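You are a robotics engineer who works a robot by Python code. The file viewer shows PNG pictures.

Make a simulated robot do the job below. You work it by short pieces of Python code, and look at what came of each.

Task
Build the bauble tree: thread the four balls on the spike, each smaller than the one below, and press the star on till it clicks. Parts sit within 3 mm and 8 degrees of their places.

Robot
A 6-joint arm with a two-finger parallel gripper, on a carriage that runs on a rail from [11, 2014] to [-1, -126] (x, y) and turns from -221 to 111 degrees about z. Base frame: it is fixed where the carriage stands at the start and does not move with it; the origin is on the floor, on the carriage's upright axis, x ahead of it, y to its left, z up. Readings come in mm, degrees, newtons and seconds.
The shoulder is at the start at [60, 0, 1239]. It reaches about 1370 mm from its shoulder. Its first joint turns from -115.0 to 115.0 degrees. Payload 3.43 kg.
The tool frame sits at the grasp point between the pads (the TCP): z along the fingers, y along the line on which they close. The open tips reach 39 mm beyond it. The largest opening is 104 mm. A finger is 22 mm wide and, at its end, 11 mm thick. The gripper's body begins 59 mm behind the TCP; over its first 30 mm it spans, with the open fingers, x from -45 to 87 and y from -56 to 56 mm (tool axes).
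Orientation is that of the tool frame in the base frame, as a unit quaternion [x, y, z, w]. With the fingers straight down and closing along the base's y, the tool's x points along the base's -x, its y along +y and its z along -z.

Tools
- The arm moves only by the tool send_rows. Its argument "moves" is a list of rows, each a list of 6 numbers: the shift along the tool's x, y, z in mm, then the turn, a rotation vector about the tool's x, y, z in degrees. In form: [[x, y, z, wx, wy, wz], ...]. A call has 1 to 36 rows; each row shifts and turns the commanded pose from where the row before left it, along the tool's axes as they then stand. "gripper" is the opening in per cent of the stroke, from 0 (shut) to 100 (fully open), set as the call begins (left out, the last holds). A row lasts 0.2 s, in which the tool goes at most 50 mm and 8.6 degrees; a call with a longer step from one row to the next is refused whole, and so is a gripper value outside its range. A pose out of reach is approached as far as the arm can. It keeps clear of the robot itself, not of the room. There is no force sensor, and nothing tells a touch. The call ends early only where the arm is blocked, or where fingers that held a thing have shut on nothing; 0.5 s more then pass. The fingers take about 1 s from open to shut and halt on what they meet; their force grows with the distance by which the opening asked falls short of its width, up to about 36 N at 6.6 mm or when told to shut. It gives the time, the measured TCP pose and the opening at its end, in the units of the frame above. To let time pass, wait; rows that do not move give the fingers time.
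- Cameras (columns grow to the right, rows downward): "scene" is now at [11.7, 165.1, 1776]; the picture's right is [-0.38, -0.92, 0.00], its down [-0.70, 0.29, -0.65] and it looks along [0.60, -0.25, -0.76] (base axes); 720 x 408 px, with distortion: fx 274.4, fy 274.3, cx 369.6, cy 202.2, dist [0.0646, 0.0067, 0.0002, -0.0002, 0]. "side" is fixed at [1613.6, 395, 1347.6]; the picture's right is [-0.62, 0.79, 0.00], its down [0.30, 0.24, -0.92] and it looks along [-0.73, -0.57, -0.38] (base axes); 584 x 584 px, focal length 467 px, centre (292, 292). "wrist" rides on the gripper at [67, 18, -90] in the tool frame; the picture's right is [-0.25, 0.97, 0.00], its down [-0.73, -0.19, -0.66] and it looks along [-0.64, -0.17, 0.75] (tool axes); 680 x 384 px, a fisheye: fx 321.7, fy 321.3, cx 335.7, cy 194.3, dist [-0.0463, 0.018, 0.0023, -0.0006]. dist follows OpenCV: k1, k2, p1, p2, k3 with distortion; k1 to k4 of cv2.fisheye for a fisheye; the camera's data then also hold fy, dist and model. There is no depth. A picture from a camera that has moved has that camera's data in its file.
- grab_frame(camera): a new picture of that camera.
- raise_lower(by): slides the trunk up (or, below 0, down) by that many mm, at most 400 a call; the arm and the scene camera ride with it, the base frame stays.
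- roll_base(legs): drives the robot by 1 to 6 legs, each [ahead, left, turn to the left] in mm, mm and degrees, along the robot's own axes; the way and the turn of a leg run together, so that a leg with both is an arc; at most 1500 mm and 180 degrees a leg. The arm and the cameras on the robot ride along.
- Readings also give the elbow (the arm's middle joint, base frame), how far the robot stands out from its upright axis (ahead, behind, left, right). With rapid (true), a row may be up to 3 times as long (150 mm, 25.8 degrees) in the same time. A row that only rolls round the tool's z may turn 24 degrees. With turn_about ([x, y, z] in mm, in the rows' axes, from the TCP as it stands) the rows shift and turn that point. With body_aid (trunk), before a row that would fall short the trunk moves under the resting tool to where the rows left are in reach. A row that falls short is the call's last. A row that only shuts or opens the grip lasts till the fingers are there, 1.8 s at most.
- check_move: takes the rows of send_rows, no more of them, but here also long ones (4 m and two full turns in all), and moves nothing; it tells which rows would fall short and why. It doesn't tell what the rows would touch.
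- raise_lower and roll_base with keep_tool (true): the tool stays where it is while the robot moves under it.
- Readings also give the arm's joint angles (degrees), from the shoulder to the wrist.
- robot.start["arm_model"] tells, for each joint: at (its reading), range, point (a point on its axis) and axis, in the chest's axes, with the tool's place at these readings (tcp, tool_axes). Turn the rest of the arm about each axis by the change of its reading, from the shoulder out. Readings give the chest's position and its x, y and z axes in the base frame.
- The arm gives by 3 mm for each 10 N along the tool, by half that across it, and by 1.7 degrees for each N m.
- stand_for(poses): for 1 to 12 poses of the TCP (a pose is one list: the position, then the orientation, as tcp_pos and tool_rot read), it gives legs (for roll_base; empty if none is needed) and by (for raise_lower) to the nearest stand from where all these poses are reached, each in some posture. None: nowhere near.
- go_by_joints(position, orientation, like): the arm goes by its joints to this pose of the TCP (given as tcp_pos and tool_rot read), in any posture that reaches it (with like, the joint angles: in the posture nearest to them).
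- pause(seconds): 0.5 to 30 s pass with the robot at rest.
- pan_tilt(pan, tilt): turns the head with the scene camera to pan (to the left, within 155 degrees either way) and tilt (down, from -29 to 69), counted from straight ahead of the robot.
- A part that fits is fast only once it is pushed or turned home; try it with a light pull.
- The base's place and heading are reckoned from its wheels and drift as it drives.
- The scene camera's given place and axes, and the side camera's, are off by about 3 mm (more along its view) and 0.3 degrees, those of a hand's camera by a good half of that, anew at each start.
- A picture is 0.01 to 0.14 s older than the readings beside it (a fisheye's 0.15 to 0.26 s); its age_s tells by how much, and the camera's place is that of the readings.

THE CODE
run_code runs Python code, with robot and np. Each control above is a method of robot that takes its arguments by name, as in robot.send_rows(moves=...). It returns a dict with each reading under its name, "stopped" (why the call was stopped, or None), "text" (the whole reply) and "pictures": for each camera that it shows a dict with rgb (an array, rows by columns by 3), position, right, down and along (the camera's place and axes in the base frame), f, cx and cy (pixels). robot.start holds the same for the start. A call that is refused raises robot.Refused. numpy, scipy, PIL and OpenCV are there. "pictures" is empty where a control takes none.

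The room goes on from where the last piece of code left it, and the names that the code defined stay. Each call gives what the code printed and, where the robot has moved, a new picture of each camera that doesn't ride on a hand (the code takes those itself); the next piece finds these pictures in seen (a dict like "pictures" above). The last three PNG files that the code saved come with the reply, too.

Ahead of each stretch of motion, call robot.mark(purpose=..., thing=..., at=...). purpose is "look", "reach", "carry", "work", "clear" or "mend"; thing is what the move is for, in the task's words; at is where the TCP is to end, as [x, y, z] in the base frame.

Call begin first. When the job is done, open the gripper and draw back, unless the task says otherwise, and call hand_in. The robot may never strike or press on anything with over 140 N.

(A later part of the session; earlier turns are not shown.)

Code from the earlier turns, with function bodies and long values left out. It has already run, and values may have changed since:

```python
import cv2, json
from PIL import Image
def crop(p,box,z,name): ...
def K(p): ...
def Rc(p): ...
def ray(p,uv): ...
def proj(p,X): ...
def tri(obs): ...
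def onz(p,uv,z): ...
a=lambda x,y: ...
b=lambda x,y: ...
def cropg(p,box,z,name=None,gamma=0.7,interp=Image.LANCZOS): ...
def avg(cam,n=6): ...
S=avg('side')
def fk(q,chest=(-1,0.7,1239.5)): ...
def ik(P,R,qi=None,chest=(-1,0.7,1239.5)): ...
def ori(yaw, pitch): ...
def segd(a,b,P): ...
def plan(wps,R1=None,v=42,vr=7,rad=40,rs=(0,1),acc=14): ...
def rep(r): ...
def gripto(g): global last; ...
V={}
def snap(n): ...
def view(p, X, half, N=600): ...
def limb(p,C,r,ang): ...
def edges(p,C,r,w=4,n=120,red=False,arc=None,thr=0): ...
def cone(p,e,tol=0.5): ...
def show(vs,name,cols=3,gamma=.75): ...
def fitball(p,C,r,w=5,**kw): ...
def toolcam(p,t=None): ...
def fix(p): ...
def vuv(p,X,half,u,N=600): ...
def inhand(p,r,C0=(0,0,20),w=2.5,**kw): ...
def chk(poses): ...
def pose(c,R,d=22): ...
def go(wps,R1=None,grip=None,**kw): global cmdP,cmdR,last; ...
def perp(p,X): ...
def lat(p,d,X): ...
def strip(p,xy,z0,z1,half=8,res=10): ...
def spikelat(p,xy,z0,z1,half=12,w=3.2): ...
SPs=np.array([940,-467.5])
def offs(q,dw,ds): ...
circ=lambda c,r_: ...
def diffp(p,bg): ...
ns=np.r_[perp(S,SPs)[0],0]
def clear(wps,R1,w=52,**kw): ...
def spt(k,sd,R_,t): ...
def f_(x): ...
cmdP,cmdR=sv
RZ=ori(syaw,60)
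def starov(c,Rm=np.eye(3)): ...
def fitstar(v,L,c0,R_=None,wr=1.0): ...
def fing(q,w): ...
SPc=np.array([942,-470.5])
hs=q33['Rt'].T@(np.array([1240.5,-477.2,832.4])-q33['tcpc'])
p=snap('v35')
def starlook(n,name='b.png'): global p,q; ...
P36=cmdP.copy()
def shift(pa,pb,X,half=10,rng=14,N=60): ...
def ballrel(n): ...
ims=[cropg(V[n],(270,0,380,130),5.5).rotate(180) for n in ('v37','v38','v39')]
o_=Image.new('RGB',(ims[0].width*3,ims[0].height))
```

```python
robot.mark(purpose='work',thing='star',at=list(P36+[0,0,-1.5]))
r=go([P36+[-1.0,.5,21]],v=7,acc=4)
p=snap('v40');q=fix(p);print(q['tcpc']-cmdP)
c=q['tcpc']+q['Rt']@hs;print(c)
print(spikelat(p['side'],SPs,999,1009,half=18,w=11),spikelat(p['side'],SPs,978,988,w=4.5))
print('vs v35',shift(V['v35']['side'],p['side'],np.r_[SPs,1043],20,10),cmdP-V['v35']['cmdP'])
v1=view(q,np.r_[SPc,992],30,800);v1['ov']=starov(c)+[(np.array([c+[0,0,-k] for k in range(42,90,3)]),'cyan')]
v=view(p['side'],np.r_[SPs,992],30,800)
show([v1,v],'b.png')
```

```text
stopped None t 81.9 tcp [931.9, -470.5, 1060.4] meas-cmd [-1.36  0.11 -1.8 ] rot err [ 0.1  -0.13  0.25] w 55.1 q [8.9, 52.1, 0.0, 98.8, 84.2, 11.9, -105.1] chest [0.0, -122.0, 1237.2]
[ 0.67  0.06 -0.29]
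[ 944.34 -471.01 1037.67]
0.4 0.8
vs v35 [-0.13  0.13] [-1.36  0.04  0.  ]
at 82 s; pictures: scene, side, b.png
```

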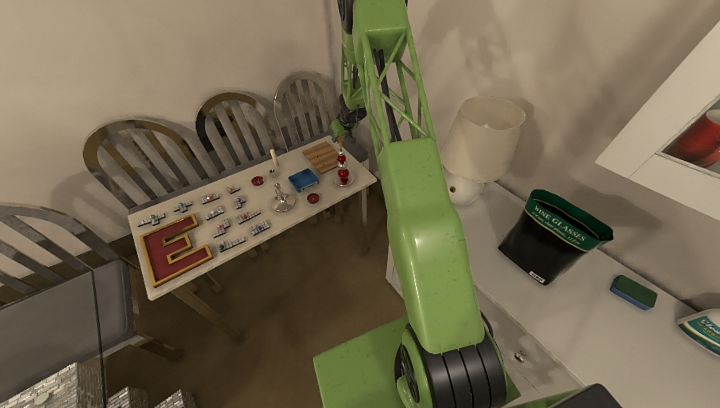

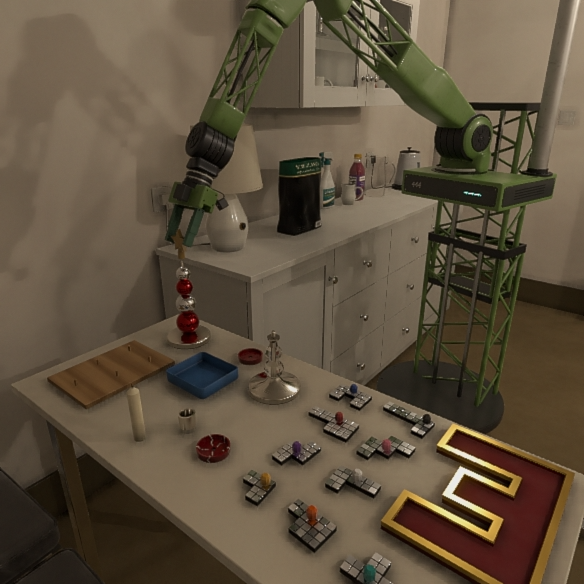

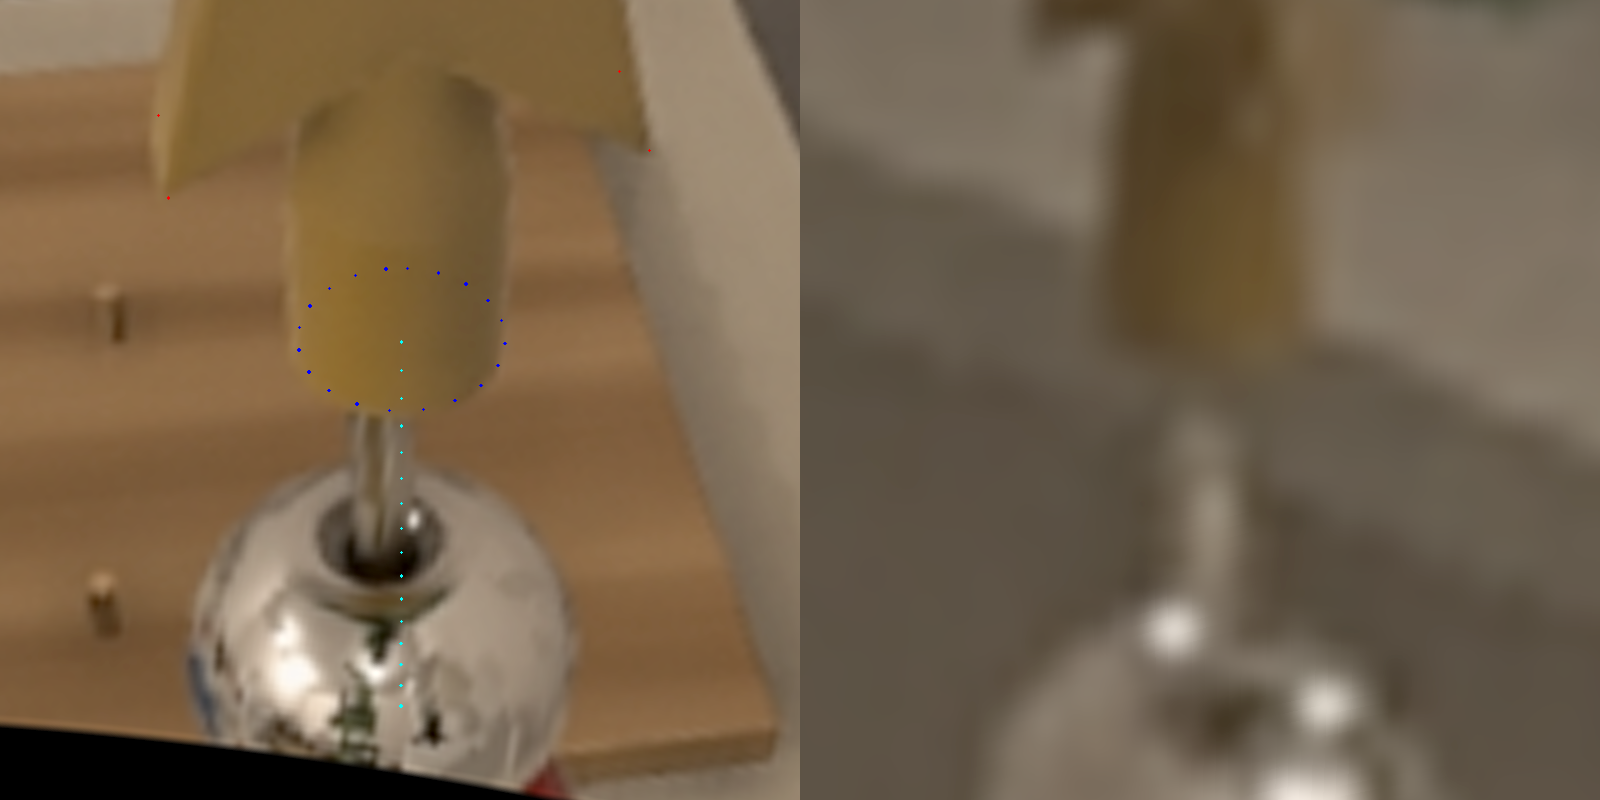

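```python
P0=P36+[.3,1.1,0]
wp=[P0+[0,0,18.5],P0+[0,0,13],P0+[0,0,7],P0+[0,0,2],P0+[0,0,-1.5],P0+[.4,0,-4.5],P0+[.8,0,-7.5],P0+[1.1,0,-10],P0+[1.3,0,-11.5]]
rows=[[float(x) for x in np.r_[cmdR.T@(b_-a_),0,0,0]] for a_,b_ in zip([cmdP]+wp[:-1],wp)]
r=robot.send_rows(moves=rows);cmdP=wp[-1].copy();last=r;rep(r)
starlook('v41')
print('star',shift(V['v37']['side'],p['side'],np.r_[SPs,1022],20,10),'stack',shift(V['v37']['side'],p['side'],np.r_[SPs,925],20,10),'foot',shift(V['v37']['side'],p['side'],np.r_[SPs,815],40,10))
def trio(ns_,name='a.png'):
    ims=[cropg(V[n],(270,0,380,130),5.5).rotate(180) for n in ns_]
    o_=Image.new('RGB',(ims[0].width*len(ims),ims[0].height));[o_.paste(im,(i*im.width,0)) for i,im in enumerate(ims)];o_.save(name)
trio(('v36','v37','v41'))
```

```text
stopped None t 83.8 tcp [933.6, -468.8, 1038.4] meas-cmd [-2.26  1.21  8.7 ] rot err [-0.12 -0.49  0.19] w 55.1 q [8.7, 53.8, 0.0, 98.7, 93.6, 11.7, -114.6] chest [-0.2, -122.8, 1239.0]
[-1.41  1.01 10.29]
[ 945.02 -469.56 1015.82]
star [-0.27 -0.13] stack [ 0.  -0.4] foot [-0.13 -0.13]
at 84 s; pictures: scene, side, b.png, a.png
```

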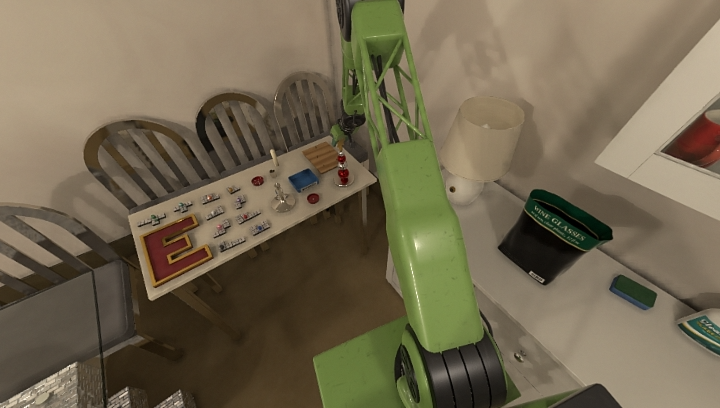

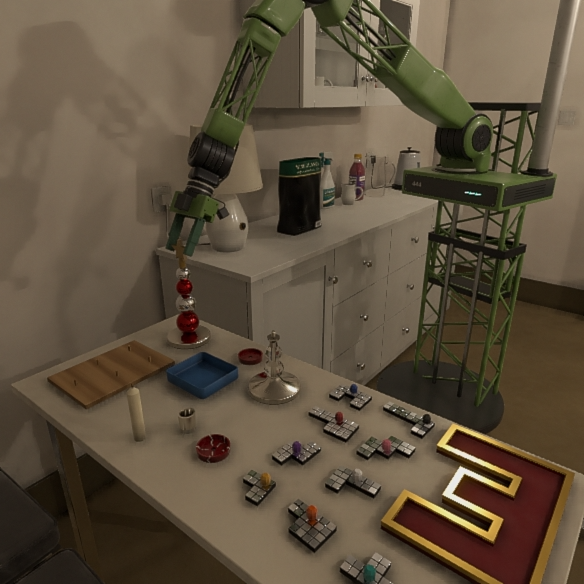

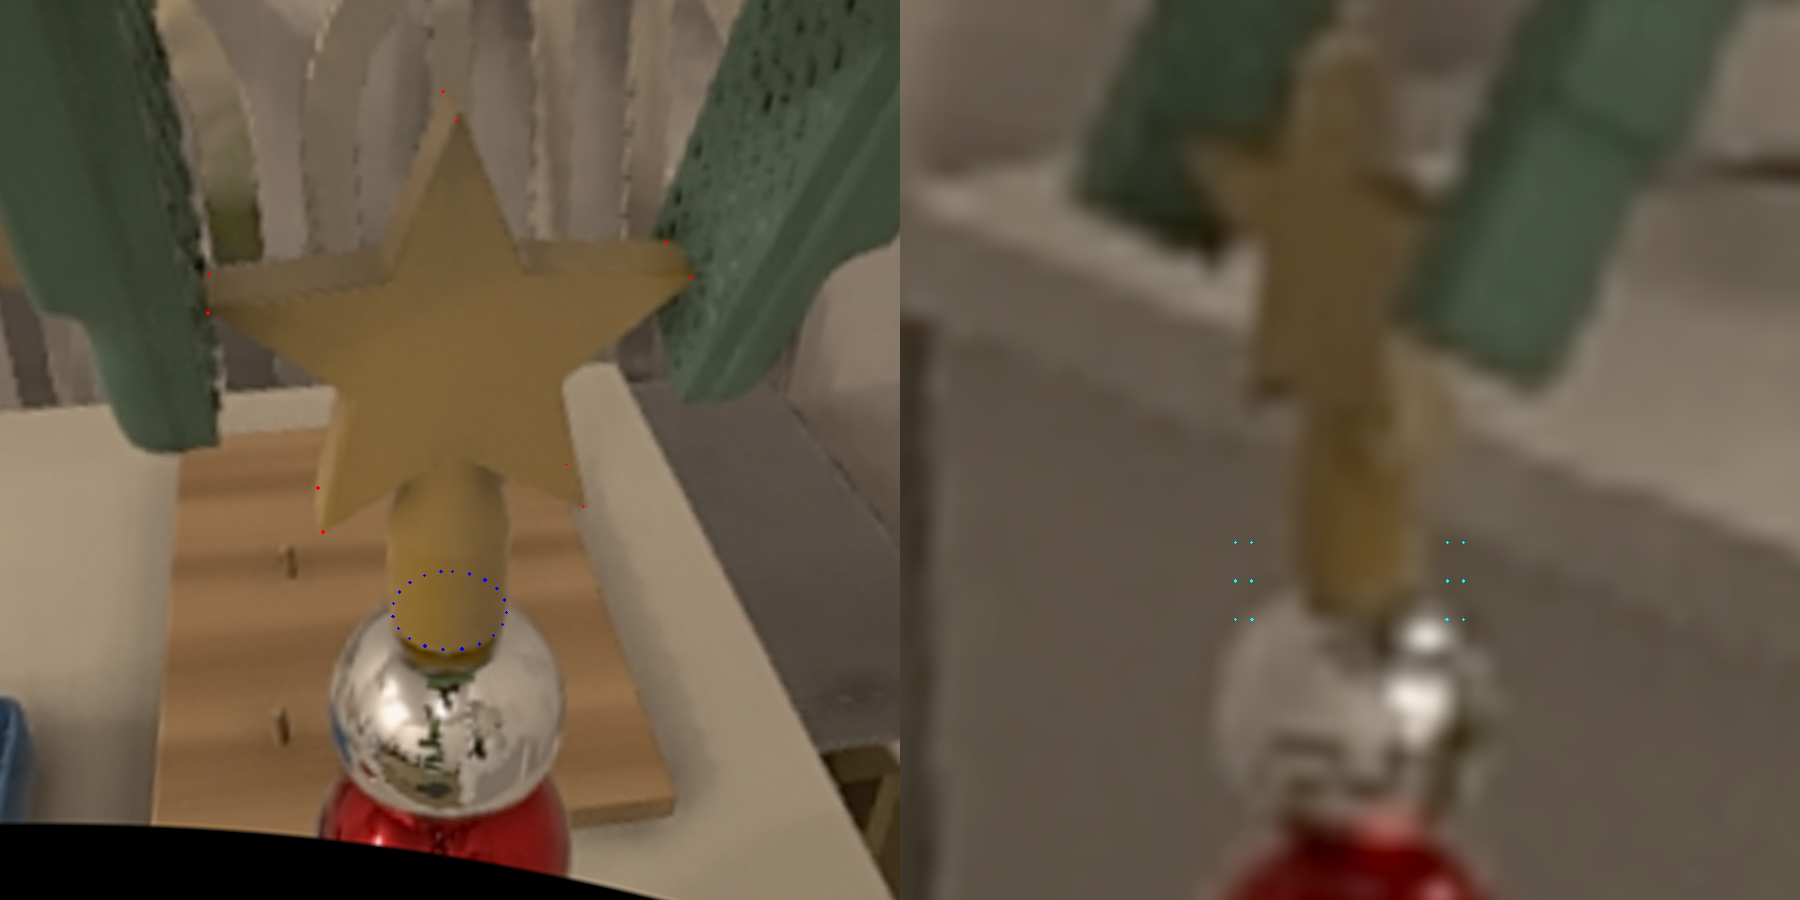

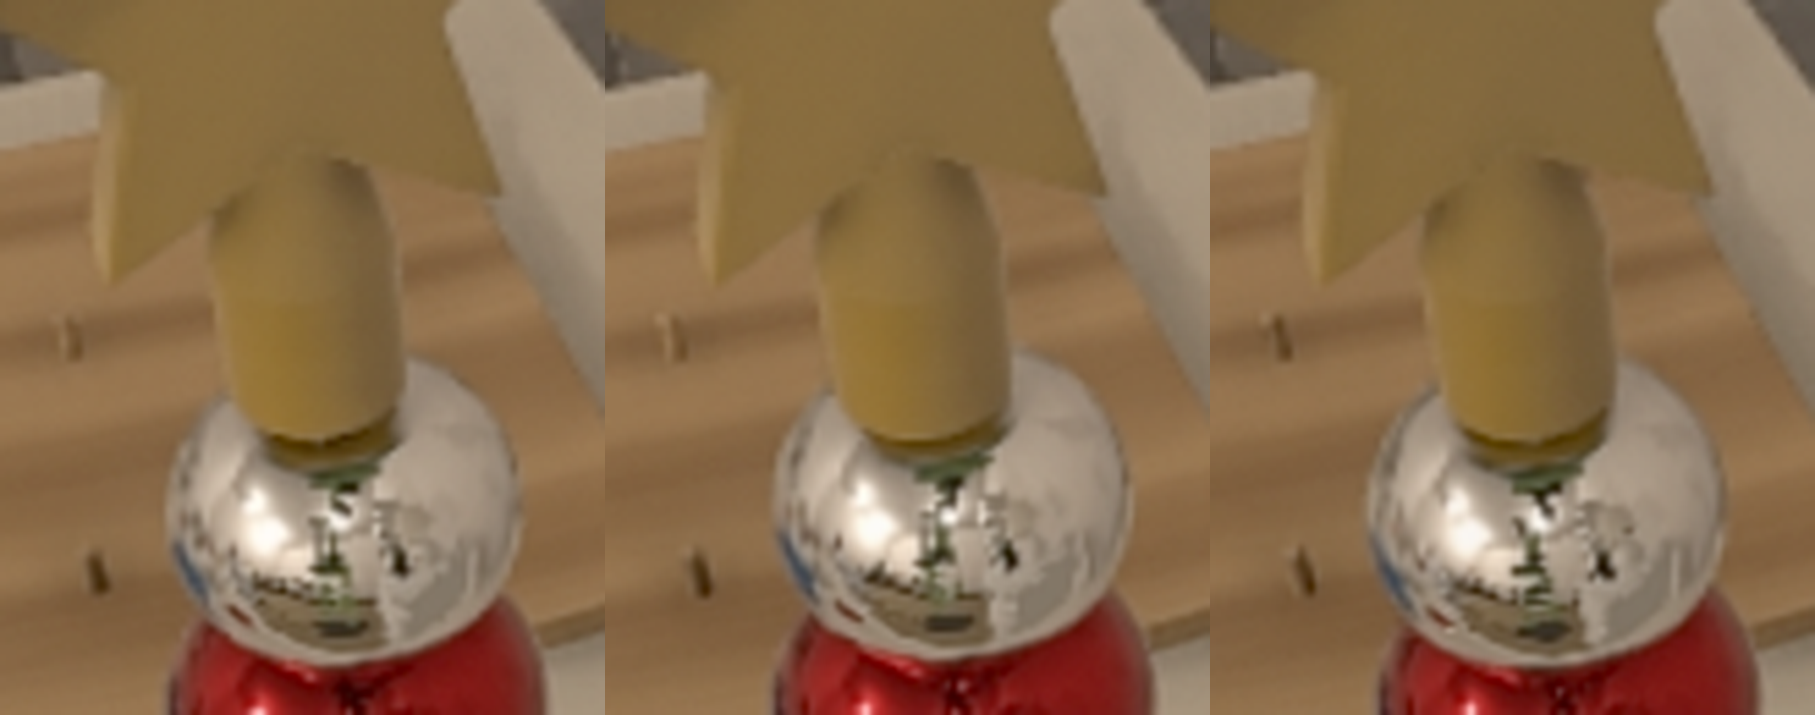

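```python
robot.mark(purpose='work',thing='star',at=list(P36+[-1.1,1.1,.5]))
r=go([P36+[-1.1,1.1,.5]],v=3.5,acc=1.5)
starlook('v42')
print('star',shift(V['v41']['side'],p['side'],np.r_[SPs,1022],20,10),'stack',shift(V['v41']['side'],p['side'],np.r_[SPs,925],20,10),'foot',shift(V['v41']['side'],p['side'],np.r_[SPs,815],40,10))
print('vs free v36',shift(V['v36']['side'],p['side'],np.r_[SPs,1022],20,10),'vs free v39',shift(V['v39']['side'],p['side'],np.r_[SPs,1027],20,10),cmdP-V['v39']['cmdP'])
trio(('v39','v41','v42'))
```

```text
stopped None t 85.4 tcp [932.9, -469.4, 1038.0] meas-cmd [-0.26  0.61 -3.7 ] rot err [-0.04 -0.27  0.33] w 55.1 q [8.8, 53.5, 0.0, 99.0, 92.8, 11.7, -113.8] chest [0.1, -121.7, 1237.7]
[ 0.98  2.27 -1.14]
[ 944.59 -468.25 1016.34]
star [0.4 0.4] stack [0.27 0.53] foot [0.13 0.13]
vs free v36 [ 0.4  -1.07] vs free v39 [ 0.93 -5.73] [ 0.1  0.5 -4.4]
at 85 s; pictures: scene, side, b.png, a.png
```

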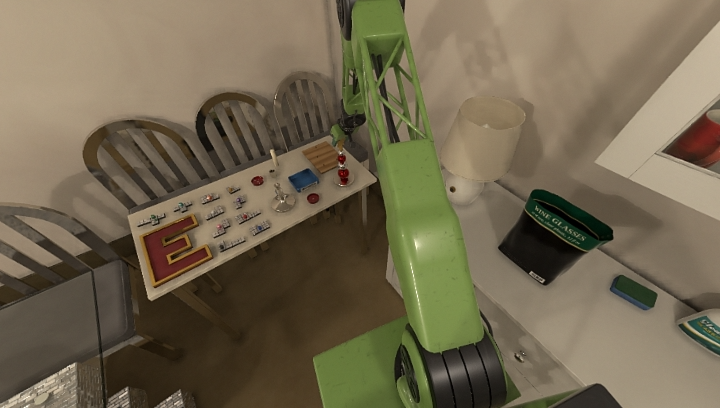

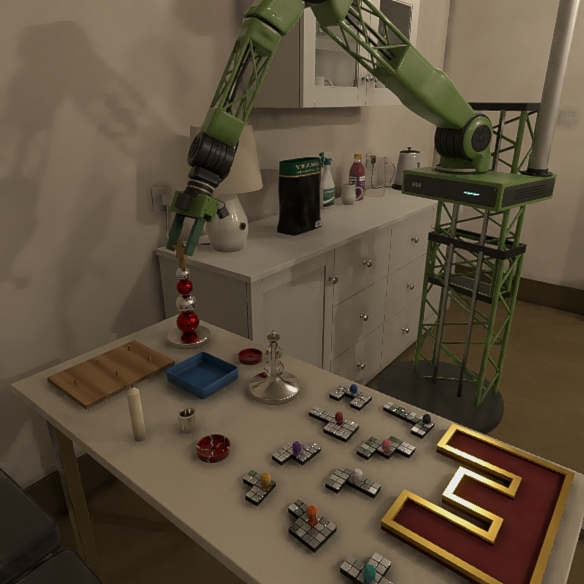

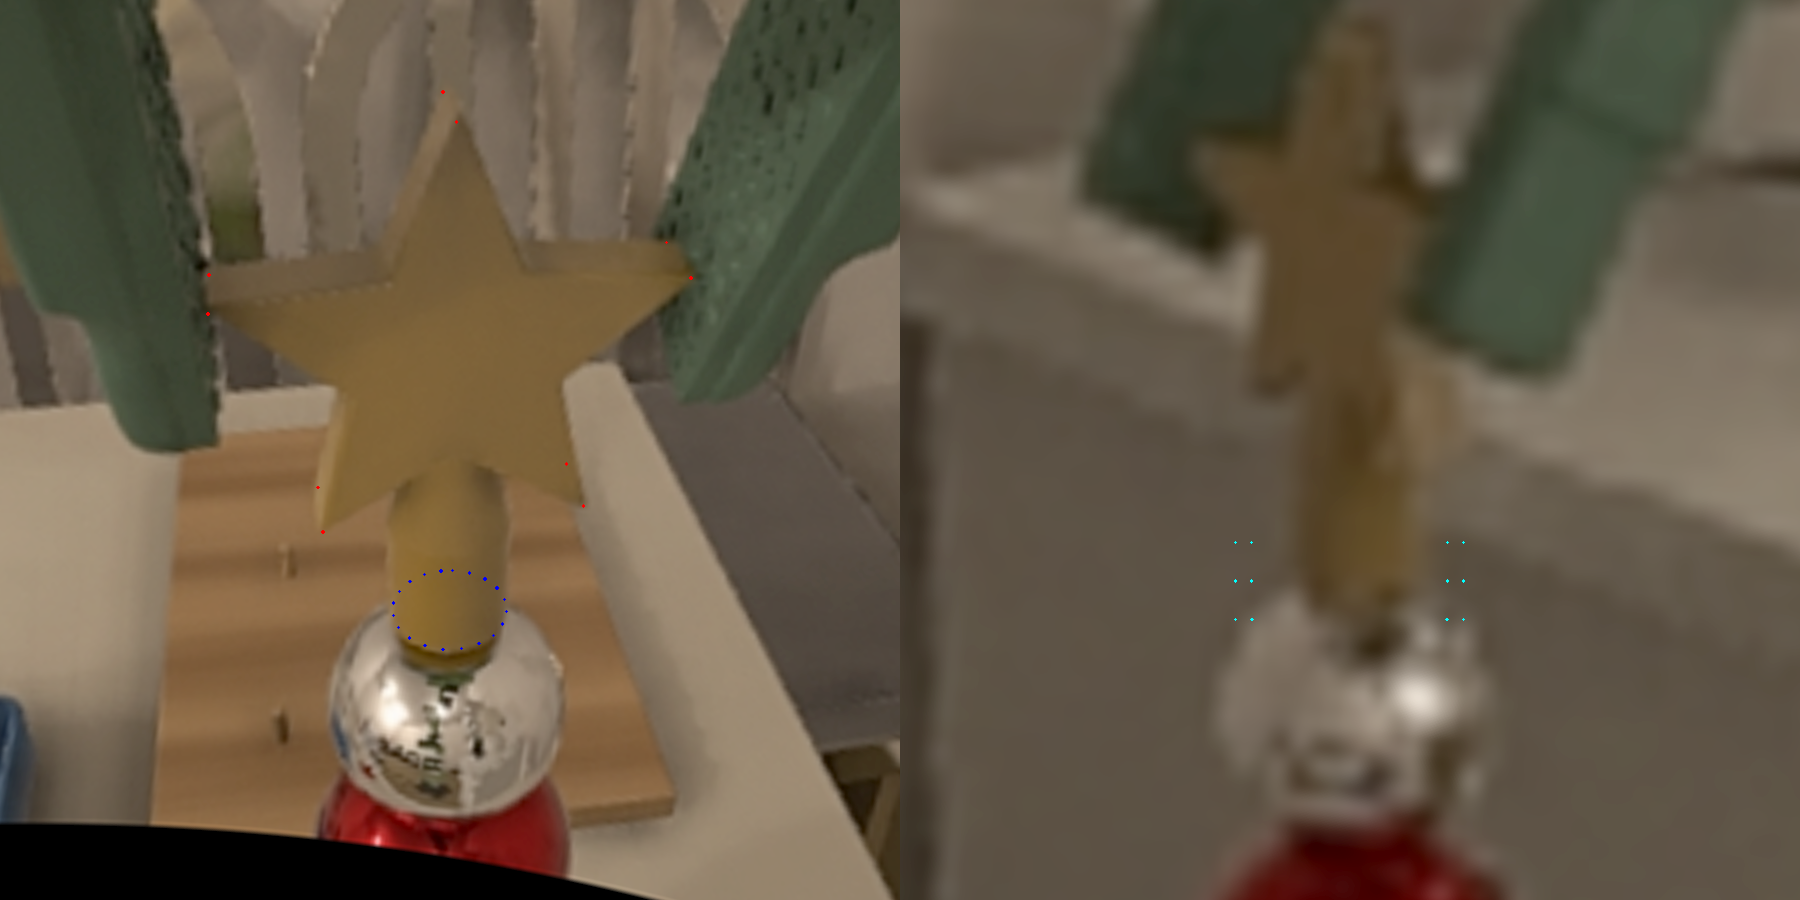

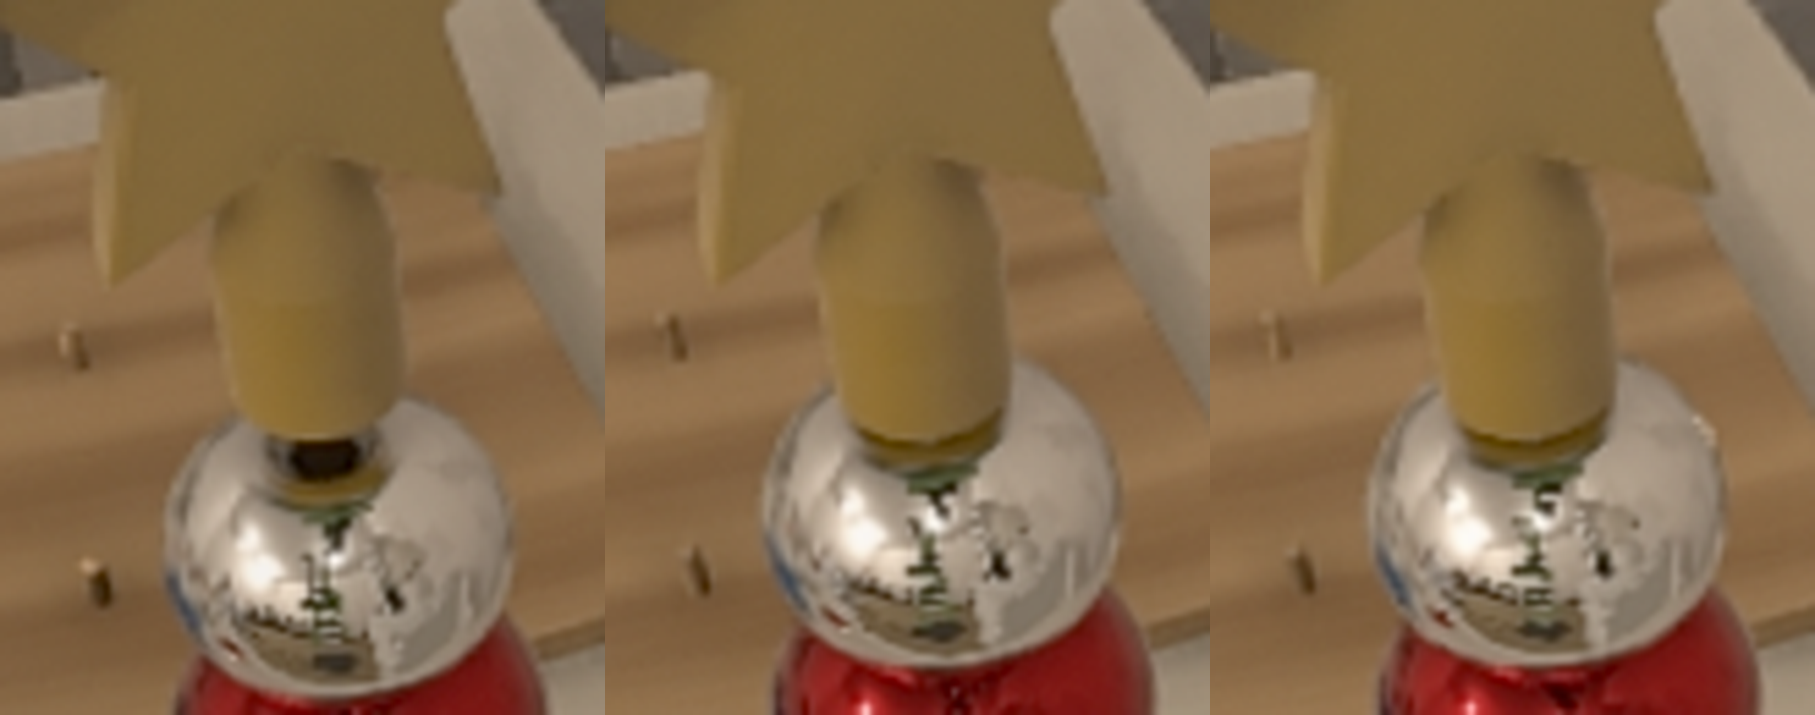

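```python
end=cmdP+[-75,20,150]
robot.mark(purpose='clear',thing='star',at=list(end))
r=go([cmdP+[.3,0,-2]],v=3,acc=3)
r=gripto(85)
r=go([cmdP-RZ[:,2]*70,end],v=35,acc=10,grip=100)
p=snap('v43');sc=avg('scene')
print('star',shift(V['v41']['side'],p['side'],np.r_[SPs,1000],14,10),'stack',shift(V['v41']['side'],p['side'],np.r_[SPs,925],20,10),'foot',shift(V['v41']['side'],p['side'],np.r_[SPs,815],40,10))
for n,z,r_ in(('big',826.4,27.5),('mid',922,20)):
    f=fitball(p['side'],np.r_[SPs,z],r_,4,red='g',arc=[(-55,55),(125,235)]);print(n,f['C'],lat(S,f['d'],SPs))
v=view(p['side'],np.r_[SPs,910],145,900);v['ov']=[(np.array([np.r_[SPs,z] for z in range(800,1060,12)]),'cyan')]
show([v,view(sc,np.r_[SPs,910],145,900)],'b.png')
A=cropg(S,(0,220,400,520),2.4);Bq=cropg(p['side'],(0,220,400,520),2.4);o_=Image.new('RGB',(A.width*2,A.height));o_.paste(A,(0,0));o_.paste(Bq,(A.width,0));o_.save('a.png')
```

```text
stopped None t 85.8 tcp [934.2, -469.6, 1039.6] meas-cmd [ 0.74  0.41 -0.1 ] rot err [-0.23 -0.13  0.16] w 55.1 q [8.7, 53.6, 0.0, 98.8, 91.9, 11.5, -112.9] chest [-0.2, -121.4, 1237.9]
stopped None t 86.5 tcp [932.1, -471.2, 1038.8] meas-cmd [-1.36 -1.19 -0.9 ] rot err [ 0.38 -0.02  0.09] w 88.8 q [8.9, 53.6, 0.0, 98.8, 90.4, 12.0, -111.4] chest [-0.1, -121.6, 1237.8]
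stopped None t 88.9 tcp [858.3, -449.7, 1189.4] meas-cmd [ 0.14  0.31 -2.3 ] rot err [ 0.27 -0.13  0.06] w 103.6 q [9.7, 39.7, 0.0, 108.2, 70.6, 13.2, -91.7] chest [0.1, -121.7, 1237.8]
star [-0.42  4.25] stack [0.27 0.27] foot [0.13 0.13]
big [ 939.02 -467.63  827.89] 0.6853009072675187
mid [ 939.1  -466.97  922.34] 1.037317732835897
at 89 s; pictures: scene, side, b.png, a.png
```

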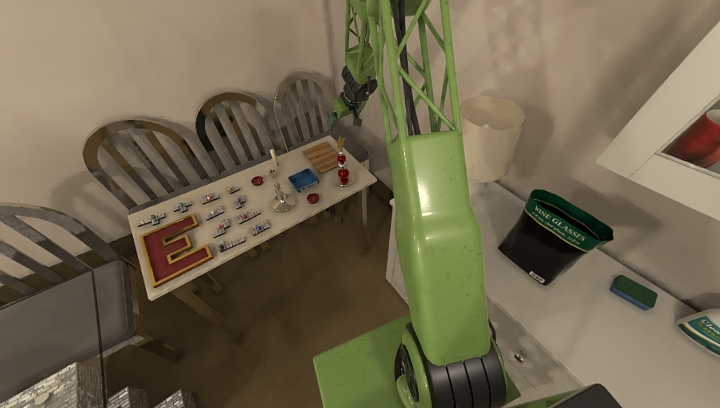

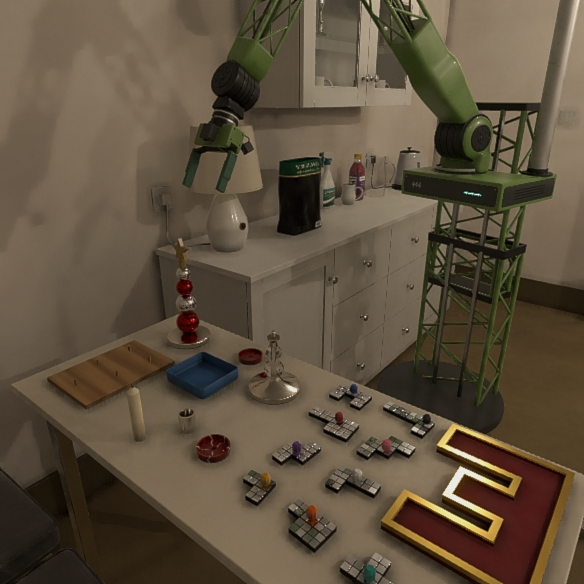

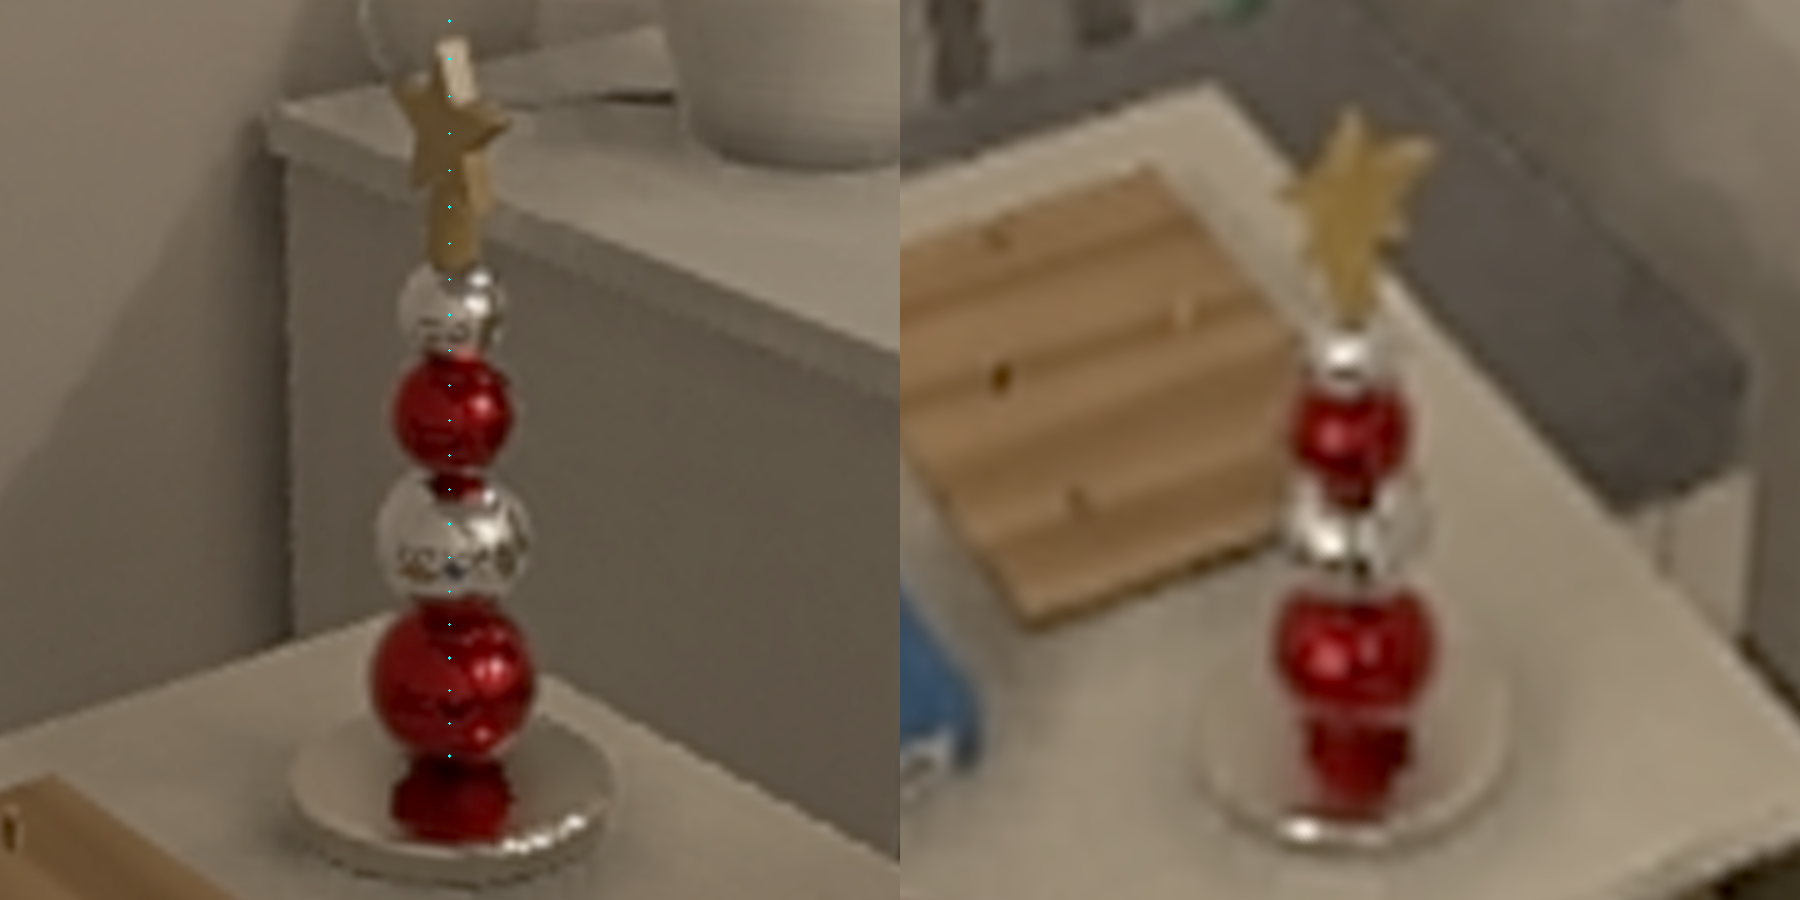

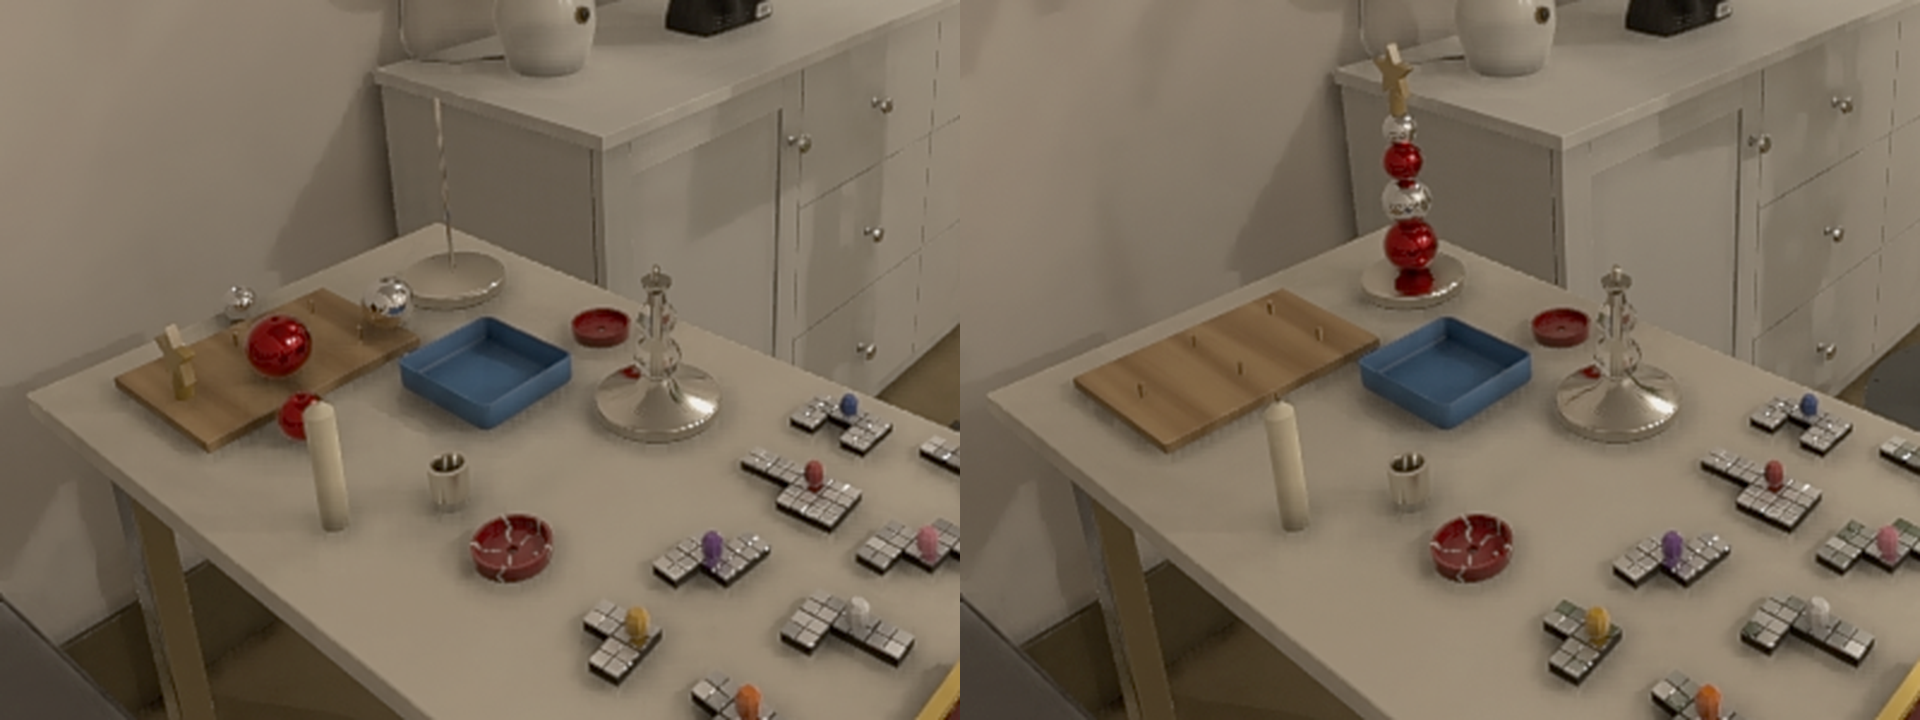

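```python
vs=[]
for n in ('v41','v43'):
    v=view(V[n]['side'],np.r_[SPs,996],58,900);v['ov']=[(np.array([np.r_[SPs,z]+ns*k for z in (975,1000,1030,1045) for k in range(-24,25,4)]),'cyan')];vs.append(v)
show(vs,'b.png')
q=fix(p);show([view(q,np.r_[944,-470,990],70,800)],'a.png')
```

```text
at 89 s; pictures: b.png, a.png
```

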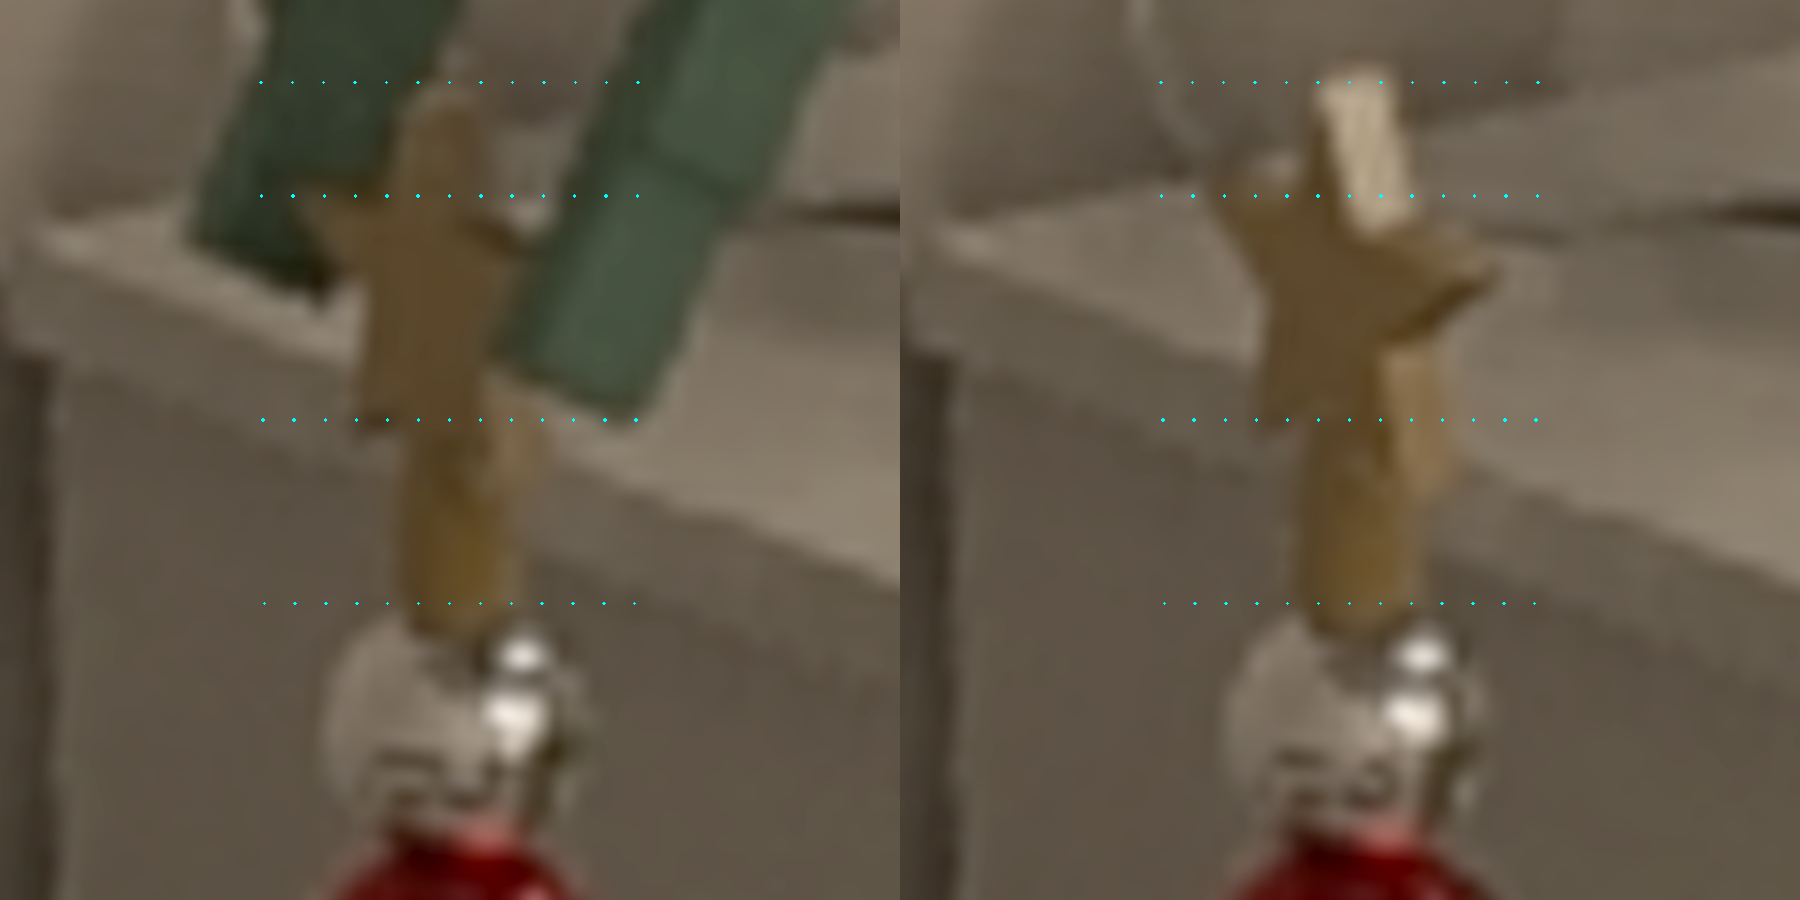

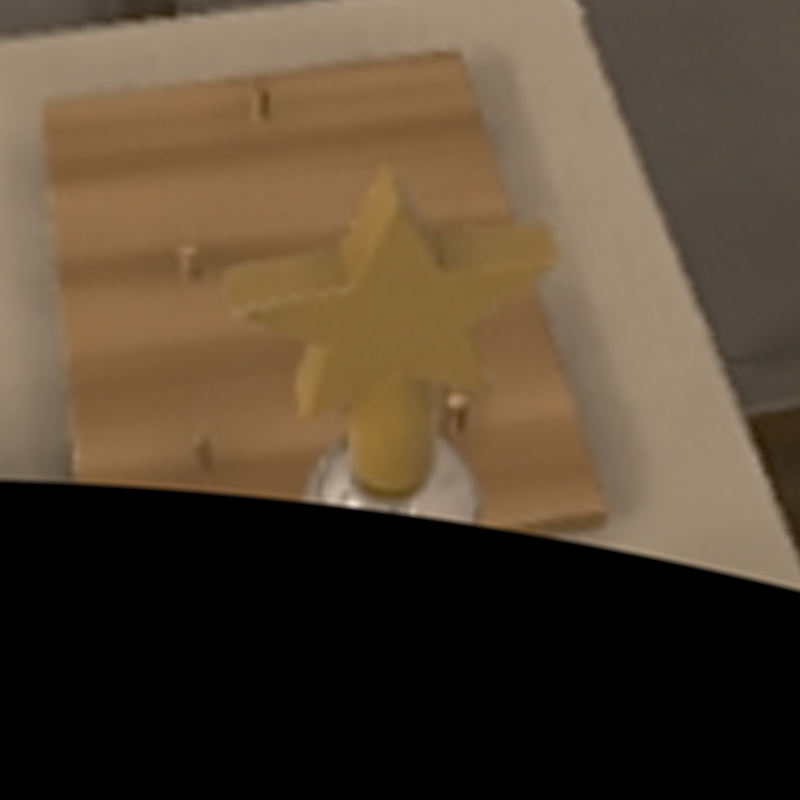

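Request:
hand_in()

```text
Handed in.
```

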